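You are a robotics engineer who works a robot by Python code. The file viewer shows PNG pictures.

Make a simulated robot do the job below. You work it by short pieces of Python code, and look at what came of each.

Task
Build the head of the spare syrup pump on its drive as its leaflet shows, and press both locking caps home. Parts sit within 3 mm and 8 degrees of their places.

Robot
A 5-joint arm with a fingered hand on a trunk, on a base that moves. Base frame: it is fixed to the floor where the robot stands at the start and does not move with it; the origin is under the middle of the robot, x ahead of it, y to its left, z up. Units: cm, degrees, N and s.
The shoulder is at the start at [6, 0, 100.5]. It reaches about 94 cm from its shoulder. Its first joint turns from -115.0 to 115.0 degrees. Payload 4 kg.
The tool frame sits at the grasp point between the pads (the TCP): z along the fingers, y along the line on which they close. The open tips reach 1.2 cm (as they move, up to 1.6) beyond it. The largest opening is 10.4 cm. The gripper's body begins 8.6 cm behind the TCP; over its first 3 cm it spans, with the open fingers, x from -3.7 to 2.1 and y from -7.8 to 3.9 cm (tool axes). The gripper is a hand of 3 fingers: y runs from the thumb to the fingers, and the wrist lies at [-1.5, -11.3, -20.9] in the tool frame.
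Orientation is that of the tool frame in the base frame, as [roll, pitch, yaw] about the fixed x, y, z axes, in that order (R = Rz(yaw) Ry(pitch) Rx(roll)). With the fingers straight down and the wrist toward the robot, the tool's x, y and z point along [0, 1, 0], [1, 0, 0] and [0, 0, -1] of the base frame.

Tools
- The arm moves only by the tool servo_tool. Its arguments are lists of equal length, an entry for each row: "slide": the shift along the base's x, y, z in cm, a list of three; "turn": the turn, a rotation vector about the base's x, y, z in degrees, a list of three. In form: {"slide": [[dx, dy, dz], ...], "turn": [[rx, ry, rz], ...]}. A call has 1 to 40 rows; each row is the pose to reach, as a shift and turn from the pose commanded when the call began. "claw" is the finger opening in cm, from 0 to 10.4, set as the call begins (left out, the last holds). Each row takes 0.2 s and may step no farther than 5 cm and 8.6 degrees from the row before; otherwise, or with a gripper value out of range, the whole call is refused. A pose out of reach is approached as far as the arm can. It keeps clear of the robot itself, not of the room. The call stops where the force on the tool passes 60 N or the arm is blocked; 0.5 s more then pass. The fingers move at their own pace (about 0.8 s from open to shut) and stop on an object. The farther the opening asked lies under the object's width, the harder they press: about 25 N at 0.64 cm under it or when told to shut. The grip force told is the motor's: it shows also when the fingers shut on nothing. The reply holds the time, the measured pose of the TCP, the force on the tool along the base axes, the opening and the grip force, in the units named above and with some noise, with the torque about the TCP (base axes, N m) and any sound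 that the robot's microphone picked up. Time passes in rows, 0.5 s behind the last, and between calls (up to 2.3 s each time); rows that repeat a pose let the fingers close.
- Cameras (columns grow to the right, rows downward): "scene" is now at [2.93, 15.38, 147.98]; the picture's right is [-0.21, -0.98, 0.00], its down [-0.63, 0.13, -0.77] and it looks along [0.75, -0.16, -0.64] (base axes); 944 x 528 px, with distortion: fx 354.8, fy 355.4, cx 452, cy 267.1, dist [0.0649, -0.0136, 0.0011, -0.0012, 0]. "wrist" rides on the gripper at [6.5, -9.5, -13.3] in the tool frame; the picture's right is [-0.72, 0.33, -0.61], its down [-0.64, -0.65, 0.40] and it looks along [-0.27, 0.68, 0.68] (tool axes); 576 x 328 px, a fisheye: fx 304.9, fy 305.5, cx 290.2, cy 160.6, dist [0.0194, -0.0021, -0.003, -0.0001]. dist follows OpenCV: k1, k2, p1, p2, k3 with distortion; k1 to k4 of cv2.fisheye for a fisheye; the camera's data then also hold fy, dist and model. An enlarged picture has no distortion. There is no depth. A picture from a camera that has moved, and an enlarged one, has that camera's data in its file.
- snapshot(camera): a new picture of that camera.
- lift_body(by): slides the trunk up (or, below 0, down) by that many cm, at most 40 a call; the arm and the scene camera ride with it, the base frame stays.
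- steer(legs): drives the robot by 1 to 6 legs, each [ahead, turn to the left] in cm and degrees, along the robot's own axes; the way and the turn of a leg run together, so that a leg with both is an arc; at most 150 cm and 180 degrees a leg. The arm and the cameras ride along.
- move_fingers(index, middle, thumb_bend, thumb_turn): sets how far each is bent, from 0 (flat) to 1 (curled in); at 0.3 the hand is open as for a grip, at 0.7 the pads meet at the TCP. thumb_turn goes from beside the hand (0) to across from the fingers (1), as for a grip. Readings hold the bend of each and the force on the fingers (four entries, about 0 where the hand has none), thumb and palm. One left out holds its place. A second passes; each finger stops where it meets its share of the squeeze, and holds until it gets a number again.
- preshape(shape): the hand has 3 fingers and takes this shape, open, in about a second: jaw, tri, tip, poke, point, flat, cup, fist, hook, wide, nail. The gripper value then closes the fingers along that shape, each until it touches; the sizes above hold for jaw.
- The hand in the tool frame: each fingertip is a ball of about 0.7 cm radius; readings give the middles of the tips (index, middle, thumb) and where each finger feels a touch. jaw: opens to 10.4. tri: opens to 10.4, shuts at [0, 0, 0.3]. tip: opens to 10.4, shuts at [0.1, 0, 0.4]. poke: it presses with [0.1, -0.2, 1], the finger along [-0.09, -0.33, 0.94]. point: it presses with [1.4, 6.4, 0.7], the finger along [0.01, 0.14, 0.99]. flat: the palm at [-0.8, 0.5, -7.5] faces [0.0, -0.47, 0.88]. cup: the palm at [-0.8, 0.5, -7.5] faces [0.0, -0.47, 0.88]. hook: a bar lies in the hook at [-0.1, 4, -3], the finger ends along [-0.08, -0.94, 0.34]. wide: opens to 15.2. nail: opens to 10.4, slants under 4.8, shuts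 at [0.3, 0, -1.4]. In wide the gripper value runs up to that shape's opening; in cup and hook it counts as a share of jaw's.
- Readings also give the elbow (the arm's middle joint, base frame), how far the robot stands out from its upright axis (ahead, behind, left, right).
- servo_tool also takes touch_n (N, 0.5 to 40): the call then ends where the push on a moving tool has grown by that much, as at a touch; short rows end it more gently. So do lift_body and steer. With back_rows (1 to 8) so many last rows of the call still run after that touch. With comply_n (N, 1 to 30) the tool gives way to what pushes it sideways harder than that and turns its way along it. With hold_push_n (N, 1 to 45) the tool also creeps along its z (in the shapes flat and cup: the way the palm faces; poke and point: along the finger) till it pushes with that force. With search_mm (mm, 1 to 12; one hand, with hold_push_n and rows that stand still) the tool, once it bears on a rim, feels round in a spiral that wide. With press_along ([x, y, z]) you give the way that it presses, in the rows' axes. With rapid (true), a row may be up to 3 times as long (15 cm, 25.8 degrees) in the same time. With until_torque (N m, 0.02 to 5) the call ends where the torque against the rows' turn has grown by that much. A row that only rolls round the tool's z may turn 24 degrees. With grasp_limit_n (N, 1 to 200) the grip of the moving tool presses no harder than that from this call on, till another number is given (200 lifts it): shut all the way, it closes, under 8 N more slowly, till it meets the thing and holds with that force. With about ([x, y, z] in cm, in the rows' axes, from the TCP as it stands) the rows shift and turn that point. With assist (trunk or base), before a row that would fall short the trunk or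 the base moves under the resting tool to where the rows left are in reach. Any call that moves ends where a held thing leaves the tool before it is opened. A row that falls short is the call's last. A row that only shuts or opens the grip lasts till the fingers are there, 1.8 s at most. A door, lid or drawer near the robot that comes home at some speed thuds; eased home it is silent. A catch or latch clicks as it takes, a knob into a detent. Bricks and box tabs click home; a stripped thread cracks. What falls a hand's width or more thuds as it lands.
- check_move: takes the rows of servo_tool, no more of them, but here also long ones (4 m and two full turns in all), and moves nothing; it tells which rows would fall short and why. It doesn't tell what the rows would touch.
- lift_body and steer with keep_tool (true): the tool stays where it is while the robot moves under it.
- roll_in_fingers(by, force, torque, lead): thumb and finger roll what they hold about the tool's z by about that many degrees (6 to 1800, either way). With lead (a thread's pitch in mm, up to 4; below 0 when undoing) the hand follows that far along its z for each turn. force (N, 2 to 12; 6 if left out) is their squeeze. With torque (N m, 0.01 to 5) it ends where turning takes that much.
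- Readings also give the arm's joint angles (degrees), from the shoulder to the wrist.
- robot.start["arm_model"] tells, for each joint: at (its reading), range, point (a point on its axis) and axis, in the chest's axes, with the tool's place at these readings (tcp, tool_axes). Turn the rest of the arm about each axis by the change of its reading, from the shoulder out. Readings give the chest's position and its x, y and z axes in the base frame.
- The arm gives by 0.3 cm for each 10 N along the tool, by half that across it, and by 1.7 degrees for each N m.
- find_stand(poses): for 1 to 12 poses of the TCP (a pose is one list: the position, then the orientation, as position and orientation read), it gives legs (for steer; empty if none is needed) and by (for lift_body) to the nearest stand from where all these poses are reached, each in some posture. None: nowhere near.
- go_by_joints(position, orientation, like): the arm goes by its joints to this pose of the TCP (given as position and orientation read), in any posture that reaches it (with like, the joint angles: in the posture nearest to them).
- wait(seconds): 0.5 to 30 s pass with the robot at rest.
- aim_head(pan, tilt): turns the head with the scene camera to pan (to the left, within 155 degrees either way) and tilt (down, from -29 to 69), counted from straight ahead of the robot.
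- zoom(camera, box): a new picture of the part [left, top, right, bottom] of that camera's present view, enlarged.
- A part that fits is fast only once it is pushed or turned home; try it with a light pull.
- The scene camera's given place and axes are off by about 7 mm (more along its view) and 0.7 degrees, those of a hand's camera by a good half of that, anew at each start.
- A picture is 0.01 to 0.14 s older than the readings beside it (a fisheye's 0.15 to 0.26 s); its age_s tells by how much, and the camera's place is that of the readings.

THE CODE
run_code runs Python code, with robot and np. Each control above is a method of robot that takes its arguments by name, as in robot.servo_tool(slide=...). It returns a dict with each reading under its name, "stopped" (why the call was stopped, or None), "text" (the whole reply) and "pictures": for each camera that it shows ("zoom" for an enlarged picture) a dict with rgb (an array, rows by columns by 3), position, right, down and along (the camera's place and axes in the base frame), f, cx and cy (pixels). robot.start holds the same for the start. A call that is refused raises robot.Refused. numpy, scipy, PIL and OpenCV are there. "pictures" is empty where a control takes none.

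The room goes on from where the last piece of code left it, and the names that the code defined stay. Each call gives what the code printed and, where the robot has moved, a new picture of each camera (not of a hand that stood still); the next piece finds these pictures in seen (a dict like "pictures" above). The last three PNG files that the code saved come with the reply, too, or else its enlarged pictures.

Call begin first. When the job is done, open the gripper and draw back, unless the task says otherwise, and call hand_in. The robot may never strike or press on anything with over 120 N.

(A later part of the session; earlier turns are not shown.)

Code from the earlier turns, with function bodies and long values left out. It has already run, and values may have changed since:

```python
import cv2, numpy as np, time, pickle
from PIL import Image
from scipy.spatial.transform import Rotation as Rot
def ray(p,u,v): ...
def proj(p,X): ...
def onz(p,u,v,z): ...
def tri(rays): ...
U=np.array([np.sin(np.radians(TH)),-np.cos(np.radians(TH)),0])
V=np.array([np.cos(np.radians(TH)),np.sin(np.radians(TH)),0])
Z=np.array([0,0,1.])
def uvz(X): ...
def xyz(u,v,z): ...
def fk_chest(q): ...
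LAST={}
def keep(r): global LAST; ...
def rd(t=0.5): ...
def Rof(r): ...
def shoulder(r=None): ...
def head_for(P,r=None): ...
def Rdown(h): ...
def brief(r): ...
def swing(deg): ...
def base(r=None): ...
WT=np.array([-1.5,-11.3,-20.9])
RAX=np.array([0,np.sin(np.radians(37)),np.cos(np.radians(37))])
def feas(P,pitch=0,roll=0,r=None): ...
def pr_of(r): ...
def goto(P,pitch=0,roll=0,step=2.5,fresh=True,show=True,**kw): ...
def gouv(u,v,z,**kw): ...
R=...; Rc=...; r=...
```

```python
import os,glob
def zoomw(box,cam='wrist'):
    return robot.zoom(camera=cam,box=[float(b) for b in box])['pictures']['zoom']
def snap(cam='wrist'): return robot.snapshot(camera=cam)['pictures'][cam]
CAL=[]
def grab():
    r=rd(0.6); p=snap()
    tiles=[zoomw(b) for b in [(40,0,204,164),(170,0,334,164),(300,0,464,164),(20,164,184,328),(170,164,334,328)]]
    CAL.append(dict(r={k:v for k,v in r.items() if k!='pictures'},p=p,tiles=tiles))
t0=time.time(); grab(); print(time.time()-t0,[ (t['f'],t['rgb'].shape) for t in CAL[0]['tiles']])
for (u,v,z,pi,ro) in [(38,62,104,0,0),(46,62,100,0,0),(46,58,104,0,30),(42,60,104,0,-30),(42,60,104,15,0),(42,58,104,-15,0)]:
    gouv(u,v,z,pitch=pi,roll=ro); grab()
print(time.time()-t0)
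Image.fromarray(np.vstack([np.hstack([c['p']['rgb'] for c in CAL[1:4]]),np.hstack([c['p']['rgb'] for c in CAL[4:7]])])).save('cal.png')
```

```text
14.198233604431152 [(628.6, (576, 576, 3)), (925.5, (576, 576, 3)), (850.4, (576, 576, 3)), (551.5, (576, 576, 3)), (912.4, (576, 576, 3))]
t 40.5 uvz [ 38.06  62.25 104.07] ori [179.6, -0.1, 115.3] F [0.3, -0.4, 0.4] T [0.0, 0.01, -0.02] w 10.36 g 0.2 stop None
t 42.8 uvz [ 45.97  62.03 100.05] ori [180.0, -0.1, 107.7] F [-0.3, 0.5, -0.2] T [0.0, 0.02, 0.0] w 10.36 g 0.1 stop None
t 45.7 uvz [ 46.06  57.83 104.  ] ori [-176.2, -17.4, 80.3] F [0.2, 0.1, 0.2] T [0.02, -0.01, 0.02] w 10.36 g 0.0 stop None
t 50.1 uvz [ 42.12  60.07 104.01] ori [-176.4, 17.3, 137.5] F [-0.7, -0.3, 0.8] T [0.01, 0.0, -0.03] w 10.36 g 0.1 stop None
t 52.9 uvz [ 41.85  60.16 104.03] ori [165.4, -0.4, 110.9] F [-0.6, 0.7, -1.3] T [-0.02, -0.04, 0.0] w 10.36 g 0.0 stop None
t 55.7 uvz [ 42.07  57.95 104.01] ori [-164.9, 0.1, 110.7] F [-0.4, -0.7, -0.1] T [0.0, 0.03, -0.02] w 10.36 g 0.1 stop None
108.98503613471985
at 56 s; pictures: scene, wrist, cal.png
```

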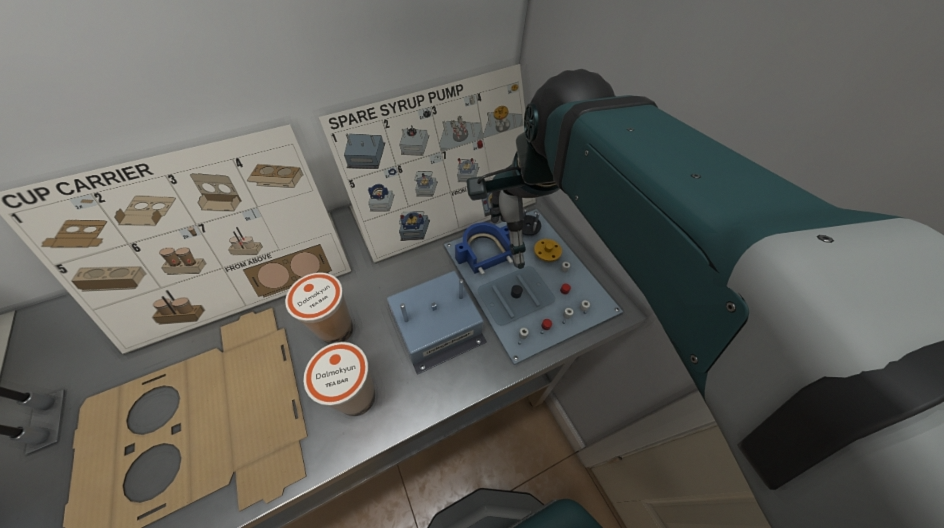

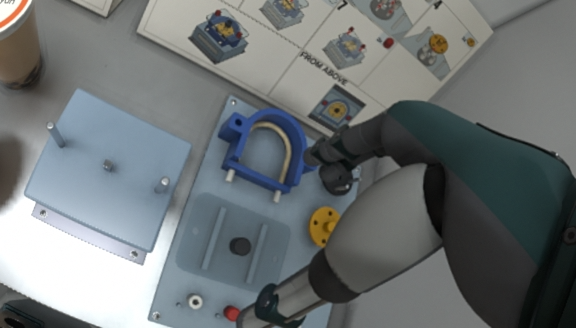

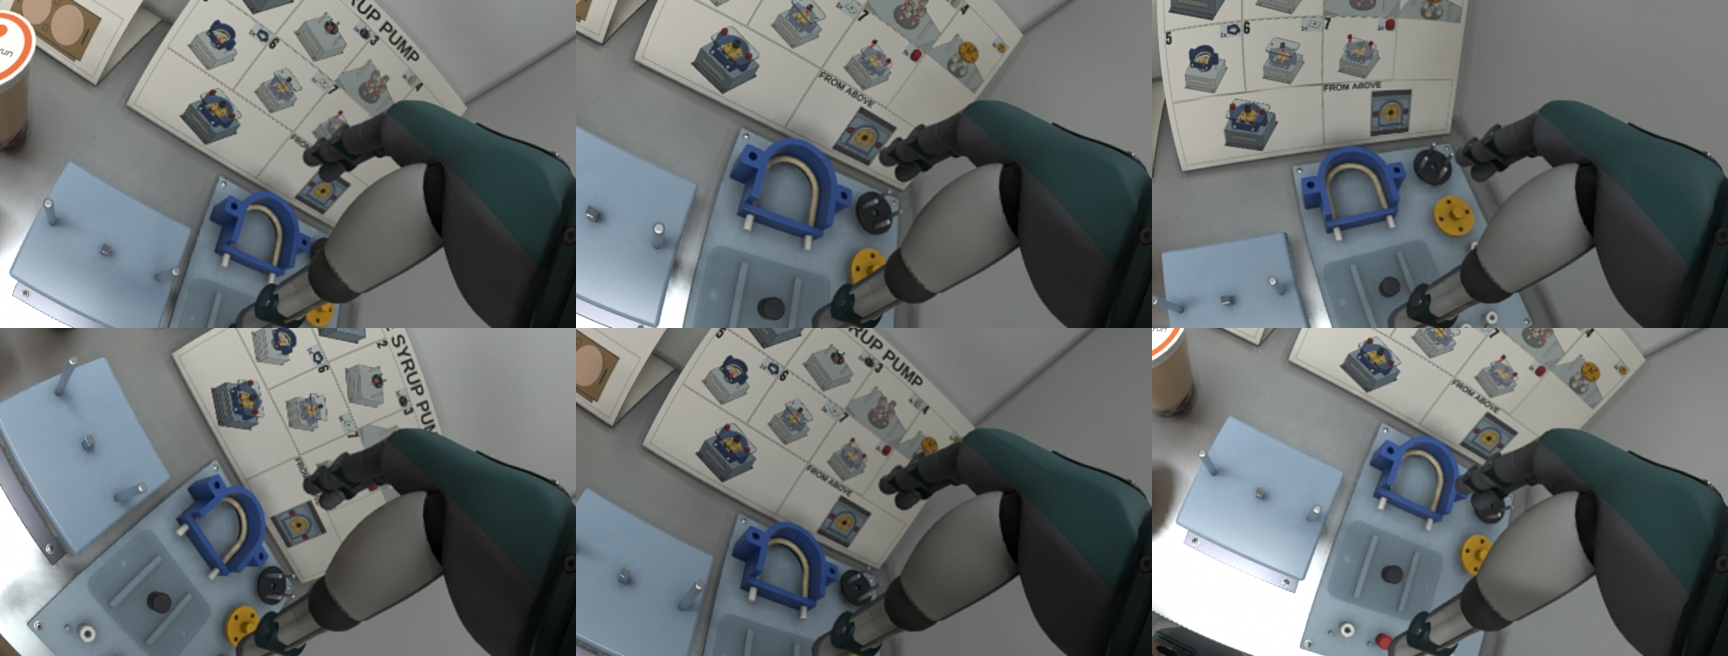

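```python
for (u,v,z,pi,ro) in [(48,54,100,0,0),(50,56,102,0,50),(40,60,102,0,-50),(46,66,98,0,0),(40,52,110,0,0)]:
    gouv(u,v,z,pitch=pi,roll=ro); grab()
sift=cv2.SIFT_create(contrastThreshold=0.02)
mask0=np.full((328,576),255,np.uint8)
cv2.fillPoly(mask0,[np.array([[295,150],[340,118],[395,92],[470,105],[576,150],[576,328],[225,328],[235,300],[300,255],[320,215],[335,190],[305,178]])],0)
def camdirs(p,pts):
    return np.stack([(pts[:,0]-p['cx'])/p['f'],(pts[:,1]-p['cy'])/p['f'],np.ones(len(pts))],1)
def Rc_of(p):
    M=np.stack([p['right'],p['down'],p['along']],1); u,s,vt=np.linalg.svd(M); return u@vt
def feats(c):
    D=[];E=[]
    for t in c['tiles']:
        g=cv2.cvtColor(t['rgb'],cv2.COLOR_RGB2GRAY)
        kp,de=sift.detectAndCompute(g,None)
        if de is None: continue
        pts=np.array([k.pt for k in kp]); sz=np.array([k.size for k in kp]); d=camdirs(t,pts); d/=np.linalg.norm(d,axis=1)[:,None]
        uv=proj(c['p'],c['p']['position']+d@Rc_of(c['p']).T*20).reshape(-1,2)
        ok=np.array([ (not(0<=a<576 and 0<=b<328)) and a<300 and b<328 or (0<=a<576 and 0<=b<328 and mask0[int(b),int(a)]>0) for a,b in uv])&(sz<14)
        D.append(d[ok]);E.append(de[ok])
    return np.vstack(D),np.vstack(E)
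FE=[feats(c) for c in CAL]; print([len(f[0]) for f in FE])
```

```text
t 58.0 uvz [47.88 54.02 99.94] ori [179.7, -0.4, 102.5] F [0.3, 0.6, 0.3] T [0.01, 0.0, -0.01] w 10.36 g 0.0 stop None
t 61.6 uvz [ 49.86  56.13 102.21] ori [-168.3, -27.1, 55.7] F [0.1, -0.3, -0.1] T [0.0, 0.01, 0.05] w 10.36 g 0.1 stop None
t 67.8 uvz [ 40.04  59.85 101.91] ori [-168.9, 27.6, 159.9] F [0.4, -0.8, 1.0] T [-0.04, 0.01, -0.02] w 10.36 g 0.1 stop None
t 71.6 uvz [46.04 66.11 97.94] ori [179.7, -0.1, 108.8] F [0.1, 0.0, 0.5] T [0.0, 0.01, 0.01] w 10.36 g 0.0 stop None
t 74.8 uvz [ 39.88  52.   110.  ] ori [-179.9, -0.2, 110.4] F [0.0, 0.6, -1.0] T [-0.01, 0.03, -0.01] w 10.36 g 0.1 stop None
[1574, 1285, 1523, 1488, 1478, 1574, 1297, 1069, 1218, 1132, 1636, 1822]
at 75 s; pictures: scene, wrist, 158_zoom.png, 159_zoom.png, 160_zoom.png
```

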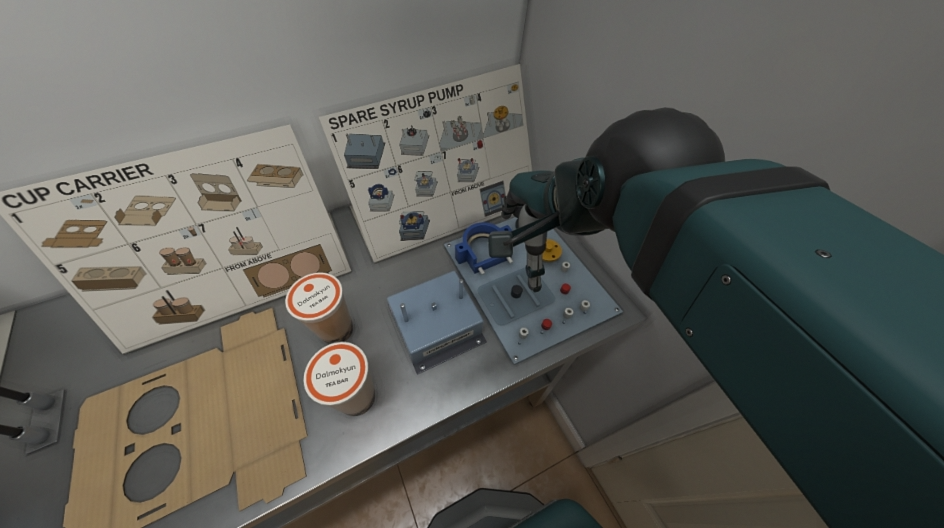

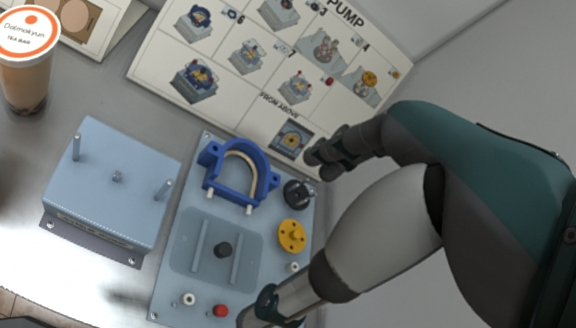

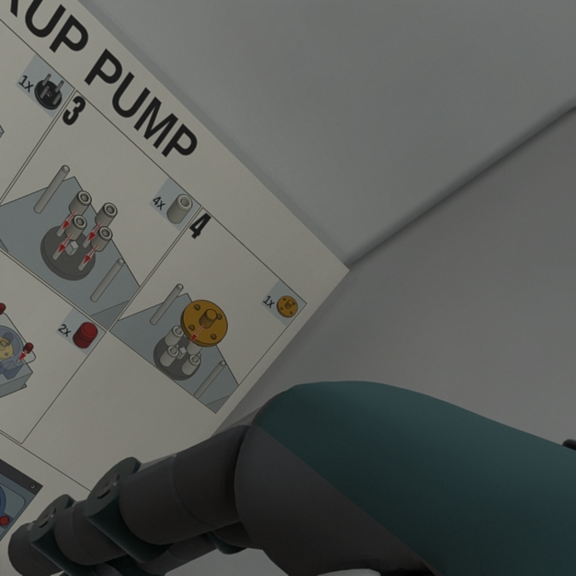

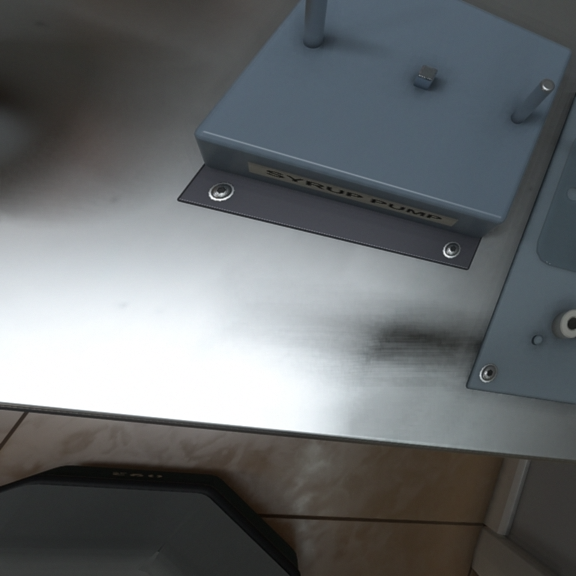

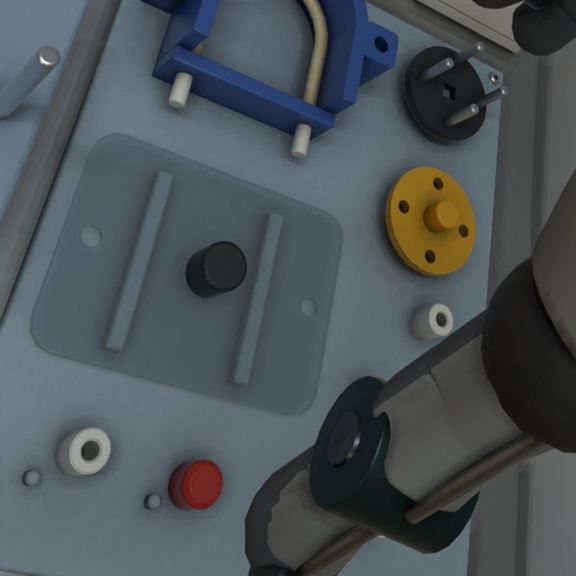

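```python
from scipy.optimize import least_squares
M=[]
bf=cv2.BFMatcher()
for i in range(len(CAL)):
    for j in range(i+1,len(CAL)):
        ms=bf.knnMatch(FE[i][1],FE[j][1],k=2)
        Ri,Rj=Rc_of(CAL[i]['p']),Rc_of(CAL[j]['p']); oi,oj=CAL[i]['p']['position'],CAL[j]['p']['position']
        for a,b in ms:
            if a.distance<0.7*b.distance:
                di,dj=FE[i][0][a.queryIdx],FE[j][0][a.trainIdx]
                X,e=tri([(oi,Ri@di),(oj,Rj@dj)])
                if e[0]<0.4 and 78<X[2]<110 and 40<X@V<100: M.append((i,a.queryIdx,j,a.trainIdx))
print(len(M))
par={}
def find(x):
    while par.setdefault(x,x)!=x: x=par[x]
    return x
for i,a,j,b in M: par[find((i,a))]=find((j,b))
tr={}
for x in list(par): tr.setdefault(find(x),[]).append(x)
TR=[t for t in tr.values() if len(set(i for i,_ in t))==len(t) and len(t)>=3]
print(len(TR),np.bincount([len(t) for t in TR]))
oi_=np.array([i for t in TR for i,_ in t]); ti_=np.array([k for k,t in enumerate(TR) for _ in t]); dd_=np.array([FE[i][0][a] for t in TR for i,a in t])
RC=np.array([Rc_of(c['p']) for c in CAL]); OC=np.array([c['p']['position'] for c in CAL]); NP=len(CAL)
def ba_res(x,wts,per=False,sp=0.02,sr=0.03,ret=False):
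    dR=Rot.from_rotvec(np.radians(x[3:6])).as_matrix()
    R=RC@dR; O=OC+RC@x[:3]
    if per:
        e=x[6:].reshape(NP,6); R=Rot.from_rotvec(np.radians(e[:,3:])).as_matrix()@R; O=O+e[:,:3]
    w=np.einsum('nij,nj->ni',R[oi_],dd_); o=O[oi_]
    Mx=(np.eye(3)[None]-w[:,:,None]*w[:,None,:])*(wts[:,None,None]+1e-6)
    A=np.zeros((len(TR),3,3)); b=np.zeros((len(TR),3)); np.add.at(A,ti_,Mx); np.add.at(b,ti_,np.einsum('nij,nj->ni',Mx,o))
    X=np.linalg.solve(A,b[...,None])[...,0]
    d=X[ti_]-o; d/=np.linalg.norm(d,axis=1)[:,None]
    res=np.cross(d,w)*1000
    if ret: return np.linalg.norm(res,axis=1),X
    out=(res*np.sqrt(wts)[:,None]).ravel()
    if per: out=np.r_[out,(e[:,:3]/sp).ravel(),(e[:,3:]/sr).ravel()]
    return out
wts=np.ones(len(oi_)); x=np.zeros(6)
print('before',np.median(ba_res(x,wts,ret=True)[0]))
for it in range(5):
    x=least_squares(ba_res,x,args=(wts,)).x; e,X=ba_res(x,wts,ret=True); wts=1/(1+(e/(1.5*np.median(e)))**2)**2; print(x.round(3).tolist(),np.median(e))
x2=np.r_[x,np.zeros(NP*6)]
for it in range(4):
    x2=least_squares(ba_res,x2,args=(wts,True)).x; e,X=ba_res(x2,wts,True,ret=True); wts=1/(1+(e/(1.5*np.median(e)))**2)**2; print(x2[:6].round(3).tolist(),np.median(e))
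print(np.round(x2[6:].reshape(NP,6),3).tolist())
for c in CAL:
    R=Rof(c['r']); print(R.inv().apply(c['p']['position']-np.array(c['r']['position'])), np.round(np.degrees(Rot.from_matrix(R.inv().as_matrix()@Rc_of(c['p'])).as_rotvec()),2))
```

```text
23228
921 [  0   0   0 338 188 153  81  61  45  36  15   2   2]
before 4.193412530299187
[-1.246, -1.519, -0.117, -1.191, 0.658, -0.893] 3.0568375481608103
[-0.96, -0.644, 0.148, -0.1, 0.378, -0.03] 1.4391538066115
[-0.911, -0.635, 0.125, -0.065, 0.337, 0.03] 1.2837567412954645
[-0.896, -0.629, 0.111, -0.05, 0.329, 0.06] 1.2234499556469043
[-0.89, -0.625, 0.104, -0.041, 0.329, 0.08] 1.1739092824124446
[-0.697, -0.417, 0.236, 0.158, 0.037, 0.05] 0.2514764718370278
[-0.677, -0.433, 0.244, 0.186, 0.016, 0.076] 0.20210832065534975
[-0.662, -0.45, 0.242, 0.188, 0.011, 0.094] 0.18453147448896065
[-0.656, -0.456, 0.239, 0.185, 0.019, 0.107] 0.1837497469954808
[[-0.019, -0.006, 0.036, -0.002, -0.049, 0.013], [-0.022, 0.047, -0.025, 0.022, 0.045, 0.073], [-0.019, 0.028, -0.0, 0.027, 0.02, 0.029], [0.024, -0.047, -0.015, -0.061, -0.009, -0.056], [0.023, -0.008, -0.023, -0.036, 0.003, -0.014], [0.009, 0.018, -0.011, 0.014, 0.009, 0.02], [-0.005, 0.015, 0.022, 0.05, -0.009, -0.01], [0.006, 0.013, 0.002, 0.027, 0.003, 0.005], [-0.015, 0.012, 0.0, 0.017, 0.015, 0.019], [-0.0, -0.006, -0.002, -0.006, 0.004, -0.009], [0.002, -0.023, 0.025, -0.01, -0.026, -0.014], [0.016, -0.043, -0.008, -0.054, -0.006, -0.069]]
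[  6.49  -9.34 -13.19] [-38.92  47.94 134.38]
[  6.32  -9.5  -13.28] [-38.88  47.89 134.47]
[  6.36  -9.41 -13.25] [-38.8   47.97 134.28]
[  6.72  -9.47 -13.27] [-38.9   47.97 134.56]
[  6.66  -9.48 -13.32] [-38.95  47.81 134.51]
[  6.35  -9.45 -13.27] [-38.85  47.83 134.36]
[  6.39  -9.44 -13.29] [-38.86  47.88 134.35]
[  6.54  -9.33 -13.26] [-38.98  47.9  134.29]
[  6.5   -9.29 -13.24] [-38.79  47.81 134.47]
[  6.49  -9.42 -13.07] [-38.62  48.09 134.32]
[  6.39  -9.35 -13.24] [-38.77  47.99 134.47]
[  6.54  -9.29 -13.18] [-38.8   48.07 134.37]
at 75 s; pictures: none, as the robot has not moved
```

```python
RC_cam,OC_cam=RC.copy(),OC.copy(); x_cam=x.copy(); x2_cam=x2.copy()
Rtc=Rot.from_matrix([Rof(c['r']).inv().as_matrix()@Rc_of(c['p']) for c in CAL]).mean().as_matrix()
otc=np.mean([Rof(c['r']).inv().apply(c['p']['position']-np.array(c['r']['position'])) for c in CAL],0); print(otc,Rtc.round(4).tolist())
RC=np.array([Rof(c['r']).as_matrix()@Rtc for c in CAL]); OC=np.array([np.array(c['r']['position'])+Rof(c['r']).apply(otc) for c in CAL])
w2=wts.copy(); xx=least_squares(ba_res,x,args=(w2,)).x; e,X=ba_res(xx,w2,ret=True); print('tcp base',xx.round(3).tolist(),np.median(e))
xx2=least_squares(ba_res,x2,args=(w2,True,0.05,0.08)).x; print(xx2[:6].round(3).tolist(), xx2[6:].reshape(NP,6).std(0).round(3).tolist())
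RC,OC=RC_cam,OC_cam
xx=least_squares(ba_res,x,args=(w2,)).x; e,X=ba_res(xx,w2,ret=True); print('cam base',xx.round(3).tolist(),np.median(e))
xx2=least_squares(ba_res,x2,args=(w2,True,0.05,0.08)).x; print(xx2[:6].round(3).tolist(), xx2[6:].reshape(NP,6).std(0).round(3).tolist())
# joint-based FK vs readings
for c in CAL:
    r=c['r']; T=fk_chest(r['joint angles']); A=np.array(r['chest axes']).T
    Pf=np.array(r['chest position'])+A@T[:3,3]
    Rcam=Rc_of(c['p'])@Rtc.T; Pc=c['p']['position']-Rcam@np.array([6.5,-9.5,-13.3])
    print(uvz(r['position']), 'fk-read',uvz(Pf-r['position']),'cam-read',uvz(Pc-r['position']), r['joint angles'])
```

```text
[  6.48  -9.4  -13.24] [[-0.7196, -0.6404, -0.2686], [0.3259, -0.653, 0.6837], [-0.6132, 0.4044, 0.6786]]
tcp base [-0.523, -0.44, -0.168, 0.434, -0.111, -0.007] 1.1802517895060567
[-0.726, -0.544, 0.013, 0.166, 0.023, -0.091] [0.043, 0.026, 0.025, 0.042, 0.044, 0.042]
cam base [-0.832, -0.607, 0.192, -0.011, 0.25, 0.113] 1.3918458482861764
[-0.646, -0.449, 0.264, 0.19, -0.007, 0.064] [0.021, 0.031, 0.023, 0.037, 0.023, 0.036]
[ 38.02  53.77 103.89] fk-read [-0.06  0.01  0.11] cam-read [ 0.06  0.16 -0.1 ] [-76.5, -0.7, 0.0, 112.3, 0.0, 31.4, -0.1]
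[ 38.06  62.25 104.07] fk-read [-0.08 -0.11 -0.03] cam-read [ 0.19 -0.05 -0.03] [-78.5, 12.5, 0.0, 96.4, 0.0, 33.8, 0.2]
[ 45.96  61.9  100.  ] fk-read [-0.03  0.01  0.11] cam-read [ 0.15  0.06 -0.05] [-70.9, 17.2, 0.0, 96.5, 0.0, 29.2, 0.1]
[ 46.08  57.83 103.99] fk-read [-0.07  0.04  0.16] cam-read [-0.13  0.16  0.03] [-67.8, 7.9, 0.0, 103.2, 0.0, 31.9, 29.7]
[ 42.13  60.09 104.  ] fk-read [-0.29 -0.04  0.04] cam-read [-0.12 -0.03 -0.02] [-76.2, 11.0, 0.0, 98.0, 0.0, 33.9, -29.6]
[ 41.86  60.15 104.01] fk-read [-0.1   0.03  0.06] cam-read [ 0.17  0.   -0.03] [-74.3, 4.7, 0.0, 112.0, 0.0, 11.7, 0.4]
[ 42.08  57.99 104.02] fk-read [-0.06 -0.1   0.05] cam-read [ 0.13  0.02 -0.02] [-73.4, 16.3, 0.0, 87.5, 0.0, 54.2, -0.3]
[47.98 53.92 99.86] fk-read [-0.04  0.11  0.15] cam-read [ 0.06  0.17 -0.02] [-65.9, 6.6, 0.0, 110.7, 0.0, 25.4, 0.3]
[ 49.86  56.1  102.22] fk-read [-0.07 -0.03 -0.09] cam-read [ 0.14  0.1  -0.1 ] [-62.8, 7.5, 0.0, 108.1, 0.0, 28.0, 50.1]
[ 40.02  59.86 101.92] fk-read [-0.07  0.09 -0.04] cam-read [ 0.03  0.09 -0.25] [-79.4, 10.5, 0.0, 102.7, 0.0, 29.5, -50.0]
[46.05 66.09 97.95] fk-read [-0.02 -0.01  0.03] cam-read [ 0.14  0.11 -0.07] [-72.1, 24.7, 0.0, 89.2, 0.0, 28.8, 0.1]
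[ 39.86  52.   109.99] fk-read [-0.03  0.08 -0.01] cam-read [ 0.01  0.24 -0.11] [-73.8, -4.5, 0.0, 106.5, 0.0, 41.2, 0.4]
at 75 s; pictures: none, as the robot has not moved
```

```python
from PIL import ImageDraw
HE=x2_cam[:6].copy()
def corr(p):
    q=dict(p); R=Rc_of(p); q['position']=p['position']+R@HE[:3]; R=R@Rot.from_rotvec(np.radians(HE[3:])).as_matrix()
    q['right'],q['down'],q['along']=R[:,0],R[:,1],R[:,2]; q['raw']=dict(position=p['position'],R=Rc_of(p)); return q
OTC=np.array([6.5,-9.5,-13.3])
def toolpose(q):
    # tool pose implied by the picture's camera data
    R=q['raw']['R']@Rtc.T; return q['raw']['position']-R@OTC,R
def circ3(c,rad,n=(0,0,1),N=48):
    n=np.array(n,float); n/=np.linalg.norm(n); a=np.cross(n,[0.3,0.5,0.1]); a/=np.linalg.norm(a); b=np.cross(n,a)
    t=np.linspace(0,2*np.pi,N+1); return np.array(c)+rad*(np.cos(t)[:,None]*a+np.sin(t)[:,None]*b)
def draw(q,curves,scale=1,gain=1.0):
    im=Image.fromarray(np.clip(q['rgb']*gain,0,255).astype(np.uint8)); 
    if scale!=1: im=im.resize((int(im.width*scale),int(im.height*scale)),Image.BICUBIC)
    d=ImageDraw.Draw(im)
    for C,col in curves:
        uv=(proj(q,C).reshape(-1,2)+0.5)*scale-0.5
        if len(uv)==1:
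            a,b=uv[0]; d.line([a-5,b,a+5,b],fill=col); d.line([a,b-5,a,b+5],fill=col)
        else: d.line([tuple(x) for x in uv],fill=col,width=1)
    return im
def hcat(ims):
    W=sum(i.width for i in ims); H=max(i.height for i in ims); o=Image.new('RGB',(W,H)); x=0
    for i in ims: o.paste(i,(x,0)); x+=i.width
    return o
def vcat(ims):
    W=max(i.width for i in ims); H=sum(i.height for i in ims); o=Image.new('RGB',(W,H)); y=0
    for i in ims: o.paste(i,(0,y)); y+=i.height
    return o
outs=[]
for shape in ['tip','nail','jaw']:
    r=keep(robot.preshape(shape=shape))
    r=keep(robot.servo_tool(slide=[[0,0,0]]*5,turn=[[0,0,0]]*5,claw=1.8)); r=rd(); print(shape,r['fingertips'],r['gripper_width'],r['bend'])
    p=zoomw((220,155,350,285)); q=corr(p); P,R=toolpose(q)
    cur=[]
    for t in r['fingertips']:
        c=P+R@np.array(t); cur.append((circ3(c,0.7,c-q['position']),'lime'))
        cur.append((circ3(c+q['position']-p['position'],0.7,c-q['position']),'red'))
    cur.append((P,'yellow'))
    outs.append(draw(q,cur,gain=1.4))
hcat(outs).save('a.png')
```

```text
tip [[0.01, 1.62, 0.42], [-0.89, -0.38, -4.68], [0.04, -1.63, 0.29]] 1.74 [0.62, 0.93, 0.63, 1.0]
nail [[0.15, 1.6, -1.28], [-0.87, -0.36, -4.87], [0.31, -1.75, -1.57]] 1.84 [0.72, 0.93, 0.5, 1.0]
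jaw [[0.64, 1.57, 0.43], [-1.08, 1.62, 0.4], [-0.03, -1.69, 0.25]] 1.94 [0.63, 0.63, 0.62, 1.0]
at 88 s; pictures: scene, wrist, a.png
```

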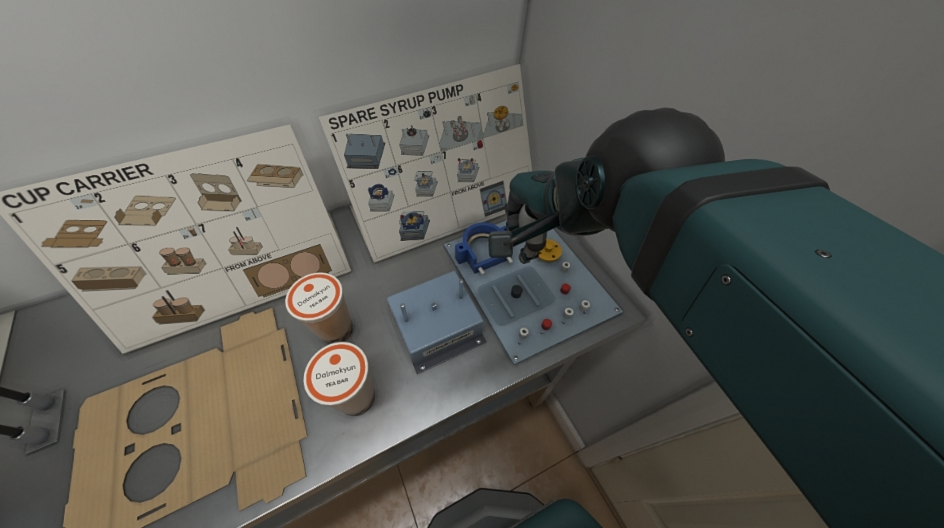

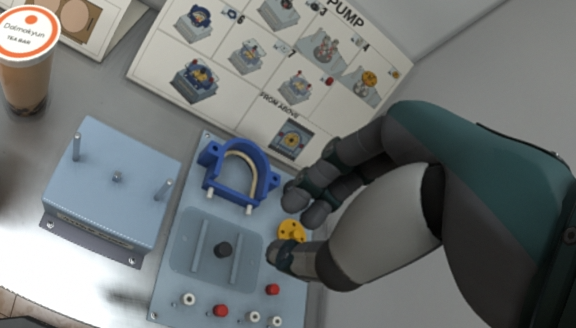

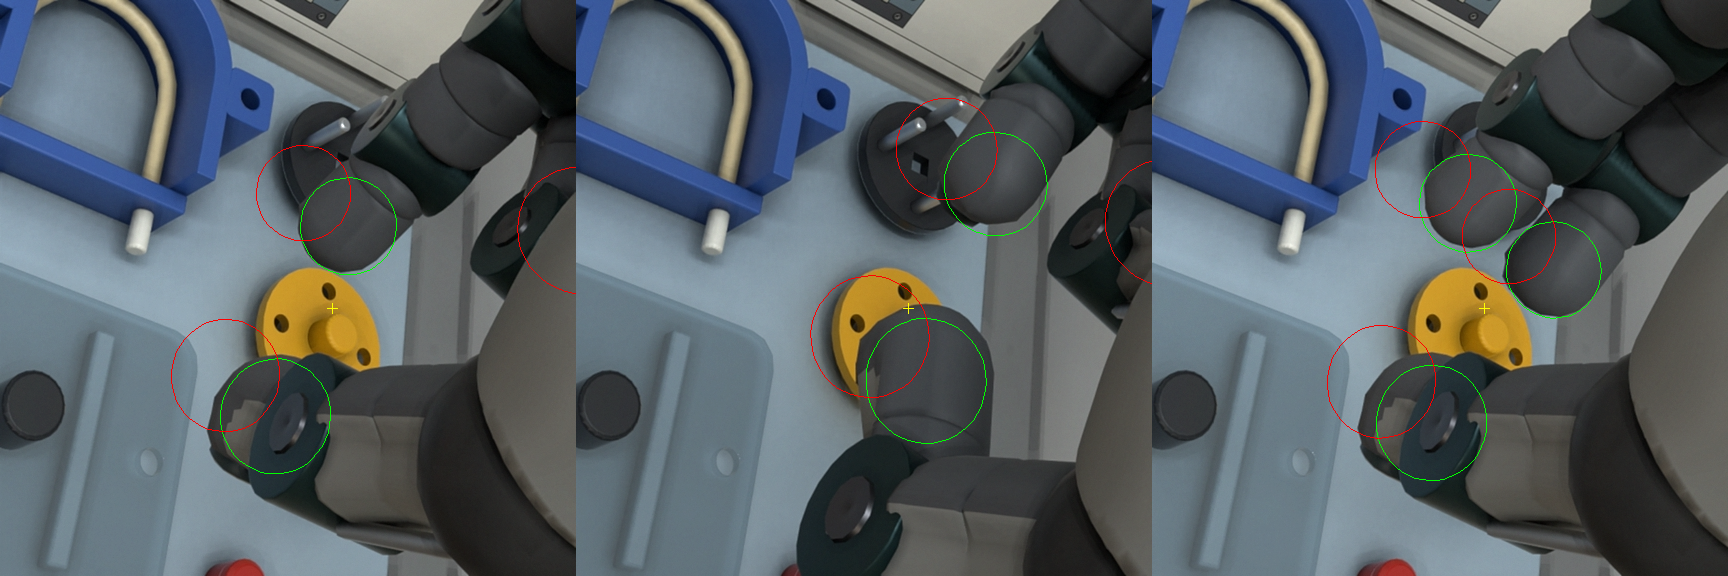

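```python
def corr_i(p,i):
    q=corr(p); e=x2_cam[6:].reshape(NP,6)[i]; R=Rot.from_rotvec(np.radians(e[3:])).as_matrix()@Rc_of(q)
    q['position']=q['position']+e[:3]; q['right'],q['down'],q['along']=R[:,0],R[:,1],R[:,2]; return q
CT=[[corr_i(t,i) for t in c['tiles']] for i,c in enumerate(CAL)]
CP=[corr_i(c['p'],i) for i,c in enumerate(CAL)]
def W(uvzp):
    a=np.array(uvzp,float); return a[...,0:1]*U+a[...,1:2]*V+a[...,2:3]*Z
def best_tile(i,X,marg=15):
    b=None
    a,bb=proj(CP[i],X)
    if 0<=a<576 and 0<=bb<328 and mask0[int(bb),int(a)]==0: return None
    if bb>=328 and a>225 or a>=576: return None
    for t in CT[i]:
        uv=proj(t,X); m=min(uv[0],uv[1],575-uv[0],575-uv[1])
        if m>marg and (b is None or m>b[0]): b=(m,t)
    return None if b is None else b[1]
def ortho(q,c,half,ppc=60,grid=1.0,gain=1.3,label=True):
    hu,hv=(half,half) if np.isscalar(half) else half
    nu,nv=int(2*hu*ppc),int(2*hv*ppc)
    uu=c[0]-hu+(np.arange(nu)+.5)/ppc; vv=c[1]+hv-(np.arange(nv)+.5)/ppc
    G=np.stack(np.broadcast_arrays(uu[None,:],vv[:,None],np.array(c[2],float)),-1)
    uv=proj(q,W(G).reshape(-1,3)).reshape(nv,nu,2).astype(np.float32)
    im=cv2.remap(q['rgb'],uv[...,0],uv[...,1],cv2.INTER_CUBIC)
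    im=Image.fromarray(np.clip(im*gain,0,255).astype(np.uint8))
    if grid:
        d=ImageDraw.Draw(im,'RGBA')
        for g in np.arange(np.ceil((c[0]-hu)/grid)*grid,c[0]+hu,grid):
            x=(g-c[0]+hu)*ppc; d.line([x,0,x,nv],fill=(255,255,0,70)); 
            if label: d.text((x+2,2),'%g'%round(g,2),fill='yellow')
        for g in np.arange(np.ceil((c[1]-hv)/grid)*grid,c[1]+hv,grid):
            y=(c[1]+hv-g)*ppc; d.line([0,y,nu,y],fill=(255,255,0,70)); 
            if label: d.text((2,y+1),'%g'%round(g,2),fill='yellow')
    return im
from scipy.ndimage import gaussian_filter
def sweep(c,half=0.8,dz=2.0,ppc=40,views=None):
    qs=[best_tile(i,W(c)) for i in (views or range(NP))]; qs=[q for q in qs if q is not None]
    best=[]
    for z in np.arange(c[2]-dz,c[2]+dz,0.04):
        G=[]
        for q in qs:
            a=np.array(ortho(q,(c[0],c[1],z),half,ppc,grid=0,gain=1)).astype(float)
            a=gaussian_filter(a,(1,1,0)); g=np.sqrt((np.gradient(a,axis=0)**2+np.gradient(a,axis=1)**2).sum(-1)); g-=g.mean(); G.append(g/np.linalg.norm(g))
        best.append((np.linalg.norm(np.mean(G,0)),z))
    s,z=max(best)
    return z,s,qs
def meanortho(qs,c,half,ppc,grid=0.5,gain=1.3):
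    A=np.median([np.array(ortho(q,c,half,ppc,grid=grid,gain=gain)) for q in qs],0); return Image.fromarray(A.astype(np.uint8))
outs=[]
for n,c in {'s_left':(41.3,76.9,81.5),'s_near':(41.1,47.3,81.5),'hL':(41.85,72,86),'hR':(53.2,72,86),'shaft':(29.5,59.4,90),'postR':(35.2,59.5,93.5),'postL':(24,59.5,93.5),'rotor':(61.1,73.9,82.5),'yel':(61.3,65.9,82.5),'r1':(44.9,50.7,83),'c1':(49.9,50.3,83),'knob':(47.9,58.5,84.5)}.items():
    z,s,qs=sweep(c,half=1.2 if n not in('rotor','yel') else 2.5,ppc=30); print(n,round(z,2),round(s,2),len(qs))
    h=1.5 if n not in('rotor','yel') else 3.5
    outs.append(meanortho(qs,(c[0],c[1],z),h,200/h,grid=0.5 if h<2 else 1))
vcat([hcat(outs[i:i+4]) for i in (0,4,8)]).save('a.png')
```

```text
s_left 82.58 0.94 11
s_near 81.18 0.8 6
hL 86.8 0.84 11
hR 86.6 0.71 8
shaft 88.96 0.69 9
postR 93.46 0.74 12
postL 93.58 0.79 6
rotor 83.86 0.67 6
yel 83.86 0.67 5
r1 83.8 0.76 7
c1 82.84 0.87 4
knob 85.22 0.73 9
at 88 s; pictures: a.png
```

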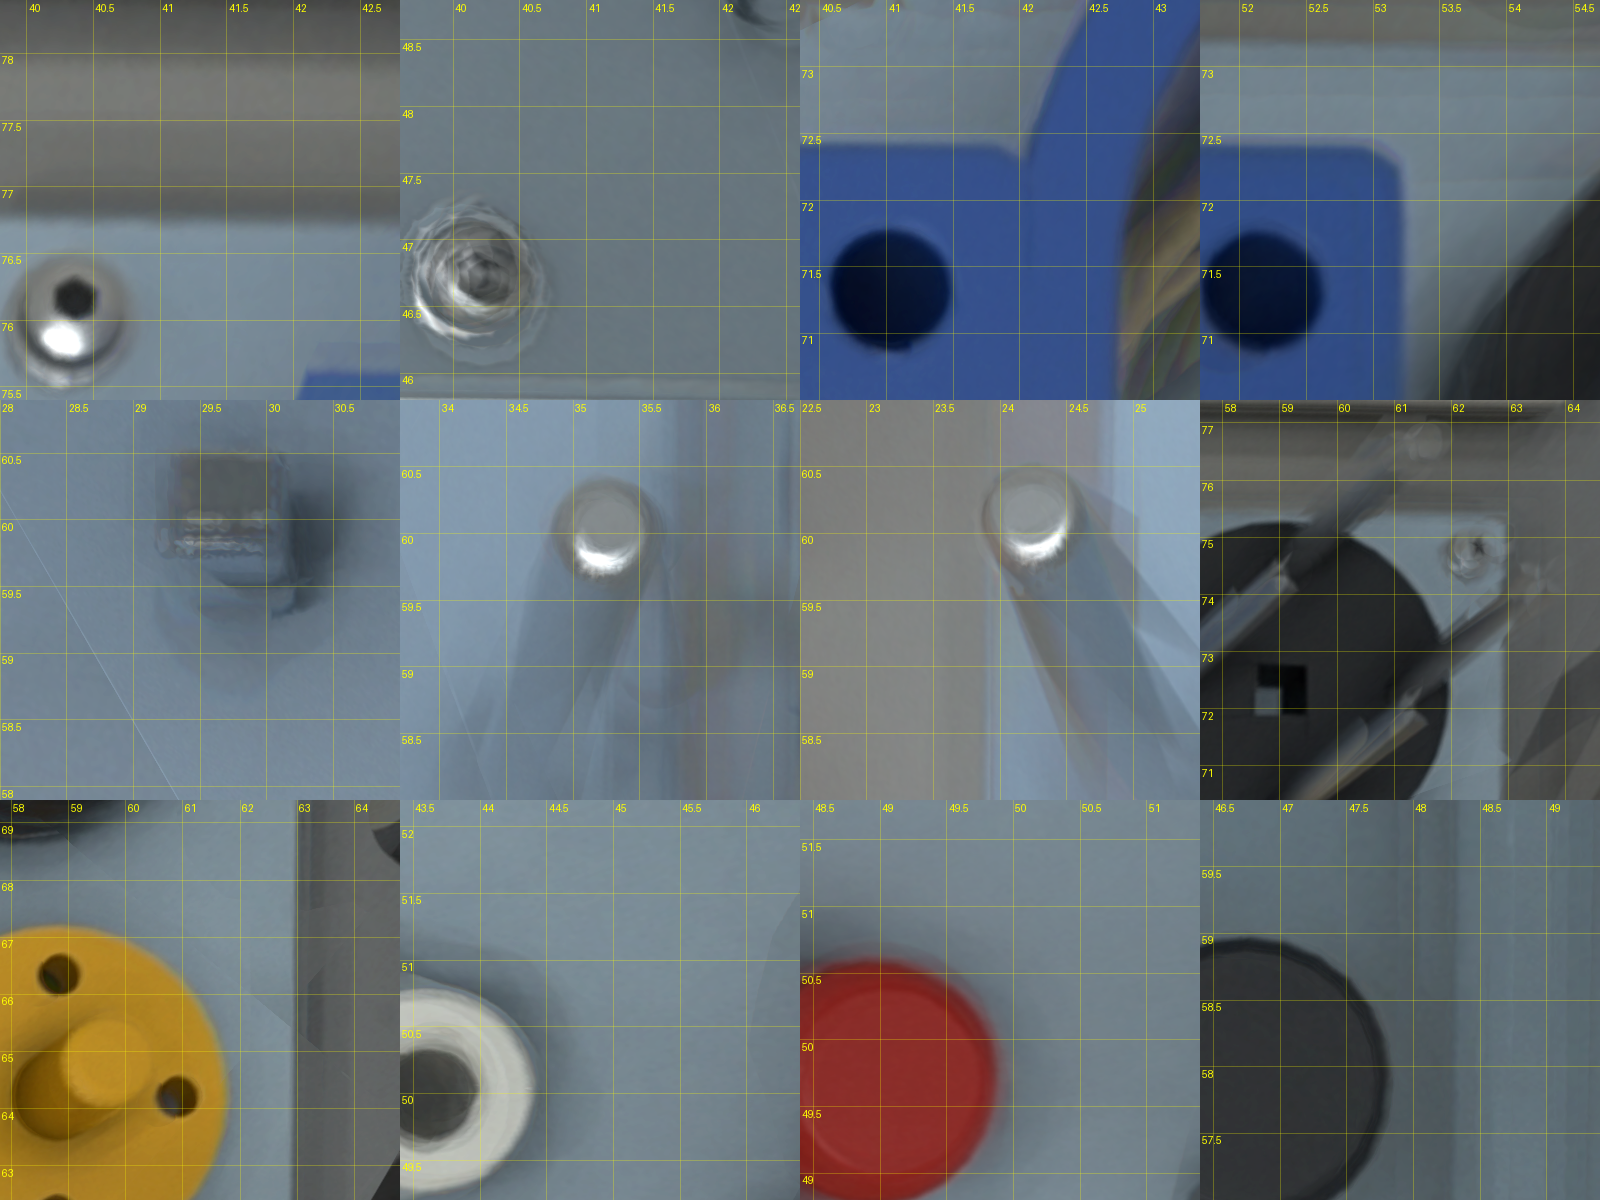

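```python
outs=[]
for n,(c,h,dz) in {'rotor':((59,72.3,83.8),3.2,0.5),'rotorpins':((59,72.3,86.5),2.8,1.0),'yel':((58.8,64.2,83.8),3.2,0.5),'yknob':((58.8,64.2,85.2),0.9,0.7),
  'r1':((43.6,50,84.2),1.0,0.8),'r2':((53.6,50,84.2),1.0,0.8),'r3':((57.6,50,84.2),1.0,0.8),'r4':((59.6,59,84.2),1.0,0.8),
  'c1':((48.6,49.9,84.2),1.0,0.8),'c2':((56.4,54.6,84.2),1.0,0.8),'knob':((46.7,57.9,85.3),1.2,0.8),'shaft':((29.7,60.1,89.4),0.6,0.8)}.items():
    z,s,qs=sweep(c,half=h,dz=dz,ppc=int(40/h)); print(n,round(z,2),round(s,2),len(qs))
    h=1.5 if h<2 else 3.5
    outs.append(meanortho(qs,(c[0],c[1],z),h,200/h,grid=0.5 if h<2 else 1,gain=1.3 if 'rotor' not in n else 2))
vcat([hcat(outs[i:i+4]) for i in (0,4,8)]).save('a.png')
```

```text
rotor 83.82 0.8 6
rotorpins 86.3 0.64 7
yel 83.7 0.82 5
yknob 84.94 0.79 5
r1 84.04 0.73 6
r2 83.4 0.79 2
r3 84.96 1.0 1
r4 84.12 0.73 3
c1 83.44 0.77 4
c2 83.4 0.85 2
knob 85.22 0.78 9
shaft 89.44 0.67 9
at 88 s; pictures: a.png
```

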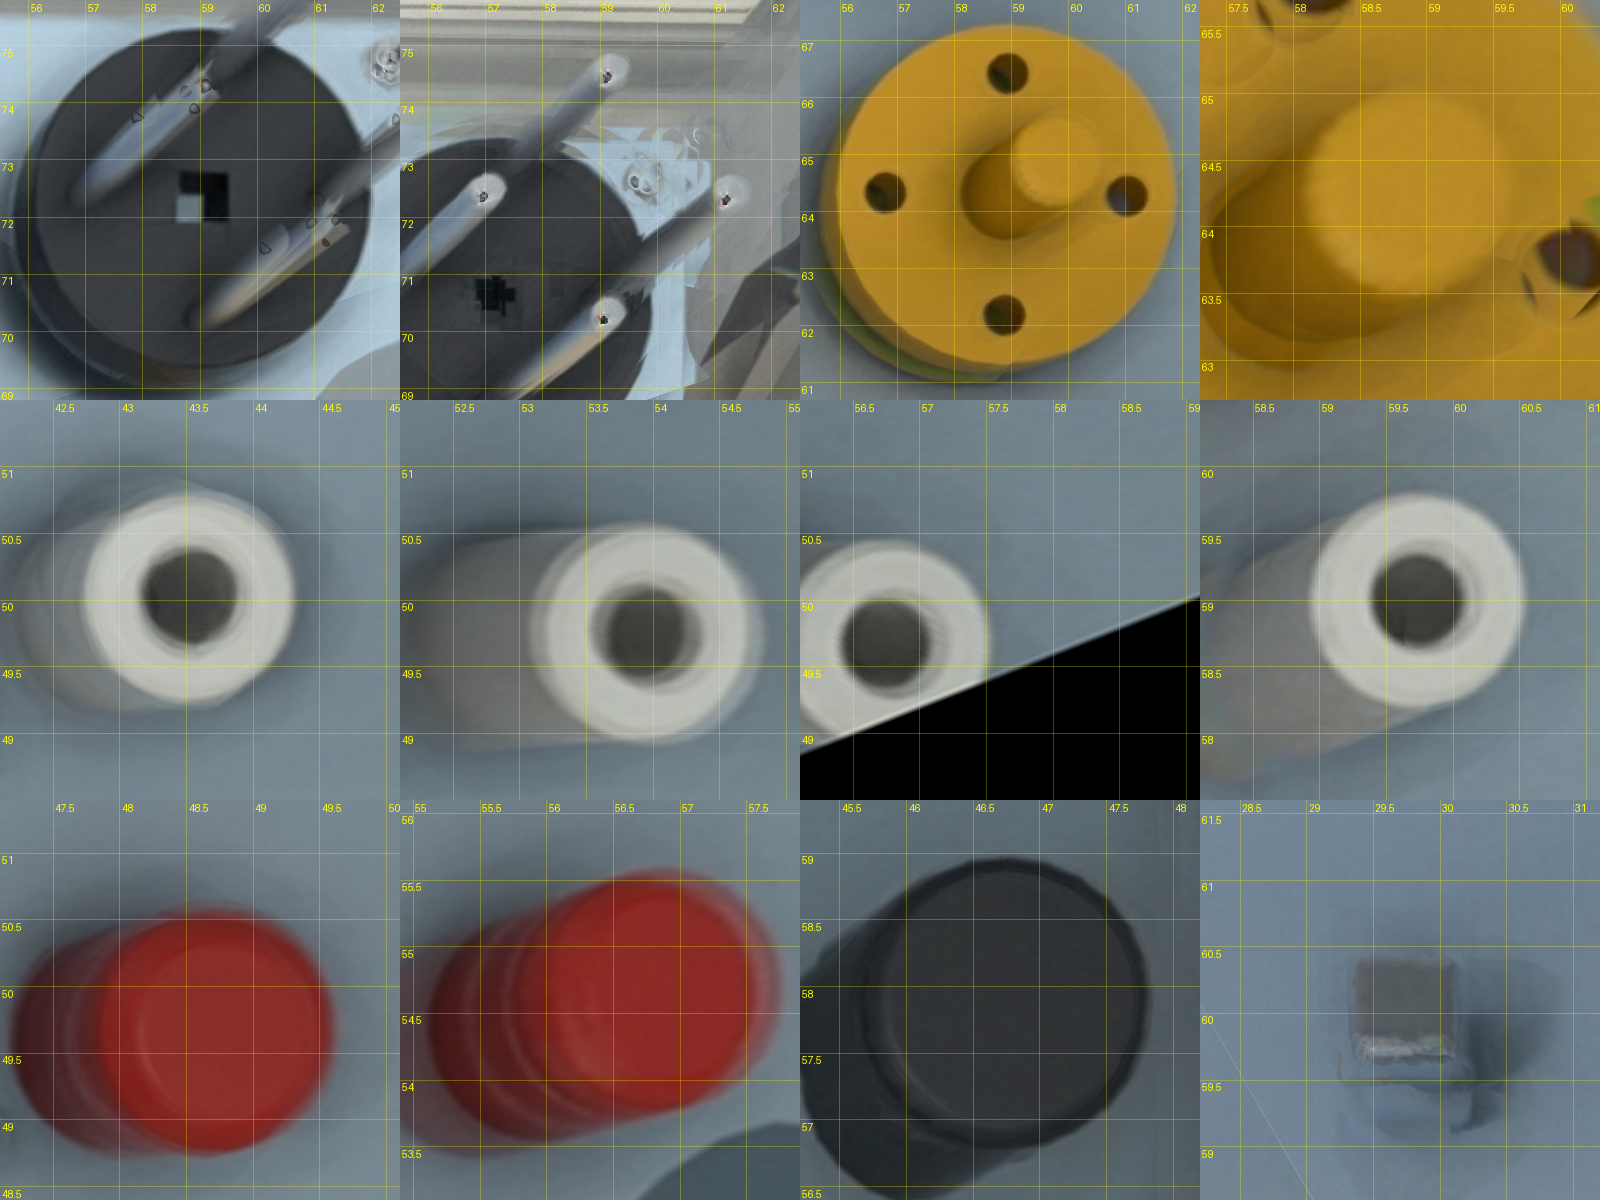

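```python
e,X=ba_res(x2_cam,wts,True,ret=True); Xu=uvz(X)
sel=(Xu[:,1]>78)&(Xu[:,0]>30)&(Xu[:,0]<62)&(Xu[:,2]>83)
from numpy.linalg import lstsq
A=np.c_[np.ones(sel.sum()),Xu[sel,0]-50,Xu[sel,2]-82]; b=Xu[sel,1]; w=np.ones(len(b))
for i in range(10):
    co=lstsq(A*w[:,None],b*w,rcond=None)[0]; rs=A@co-b; w=1/(1+(rs/0.1)**2)
print('leaflet v =',co,np.median(abs(rs)),Xu[sel,0].max())
c=(47,69.5,86.7)
qs=[q for q in [best_tile(i,W(c)) for i in range(NP)] if q is not None]
o1=meanortho([CP[i] for i in (0,2,3,6,7,11)],c,(8,7.5),50,grid=1)
o2=meanortho([CP[i] for i in (3,8)],(60,68,82.1),(10,12),31,grid=2)
hcat([o1,o2]).save('a.png')
r=gouv(52,62,94,pitch=20,claw=7)
q=corr(snap())
def look(Xuvz,half=40,cam='wrist',q=None):
    q=q or corr(snap(cam)); a,b=proj(q,W(Xuvz)); 
    return corr(zoomw((a-half,b-half,a+half,b+half)))
print([proj(q,W(c)) for c in [(59,72.3,84),(58.8,64.2,84),(47,70,85)]])
```

```text
leaflet v = [78.6  -0.01  0.57] 0.05025968033731942 61.36881351229879
t 91.0 uvz [52.03 62.01 94.01] ori [159.7, 0.1, 102.7] F [-0.9, -0.5, 0.4] T [0.01, -0.03, 0.01] w 6.84 g 0.1 stop None
[array([251.37, 210.97]), array([262.63, 280.31]), array([150.34, 182.34])]
at 91 s; pictures: scene, wrist, a.png
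```

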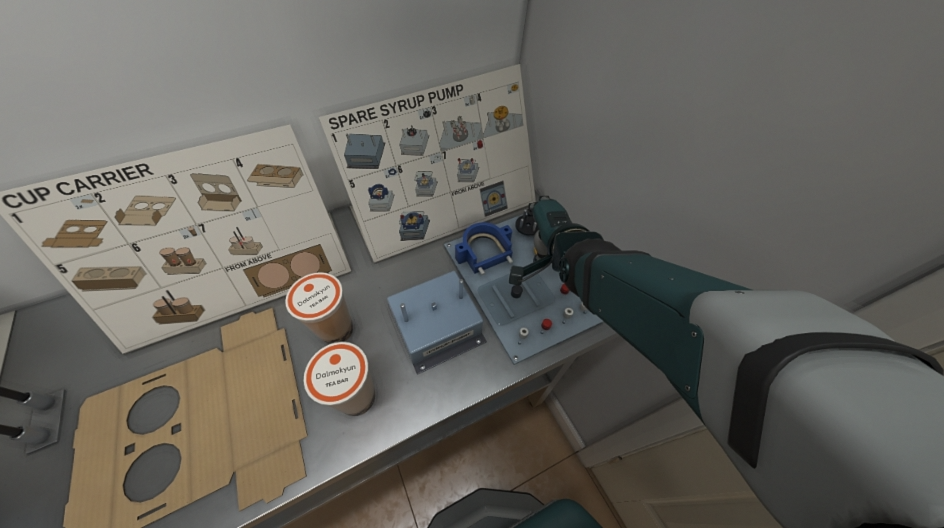

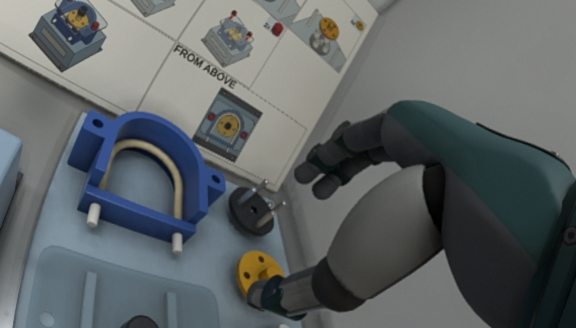

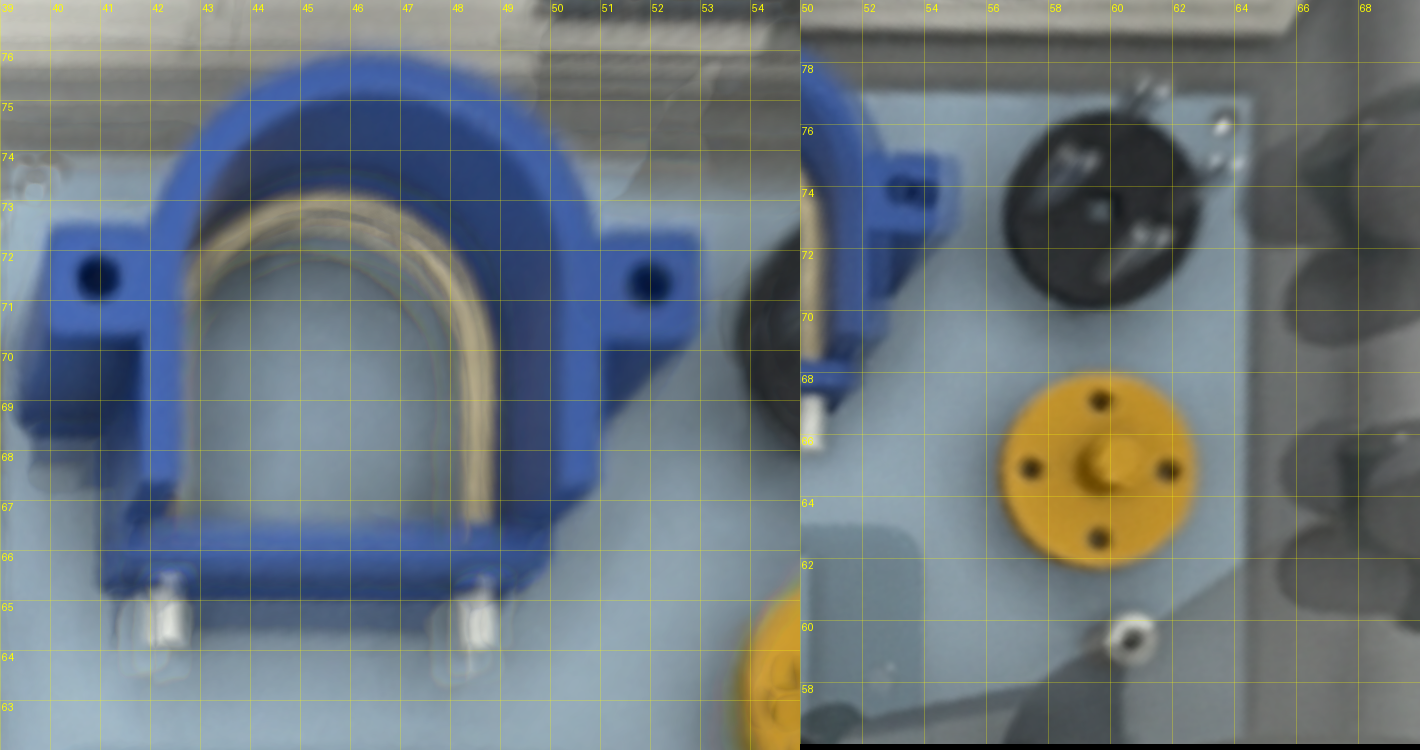

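```python
def wire(c,r,z0,z1,col='lime'):
    return [(W(circ3((c[0],c[1],z0),r)),col),(W(circ3((c[0],c[1],z1),r)),col)]
r=gouv(54,60,92,pitch=30,claw=10)
q=corr(snap())
qa=look((59,72.3,84),38,q=q); qb=look((58.8,64.2,83.5),48,q=q); qc=look((46.5,70,84.5),95,q=q)
SV=[qa,qb,qc]
hcat([draw(qa,[],gain=2.0),draw(qb,[],gain=1.6),draw(qc,[],gain=1.6)]).save('a.png')
hcat([draw(qa,wire((59.05,72.35),2.93,83.82,82.3),gain=2.0),draw(qb,wire((58.9,64.3),2.95,83.7,82.3)+wire((58.9,64.3),.78,83.7,85),gain=1.6),draw(qc,wire((46.5,71.35),4.6,86.7,82.3),gain=1.6)]).save('b.png')
```

```text
t 92.5 uvz [54.2  59.94 91.81] ori [150.4, 0.0, 100.0] F [-0.2, 0.4, 0.4] T [0.0, 0.07, 0.0] w 9.64 g 0.1 stop None
at 92 s; pictures: scene, wrist, a.png, b.png
```

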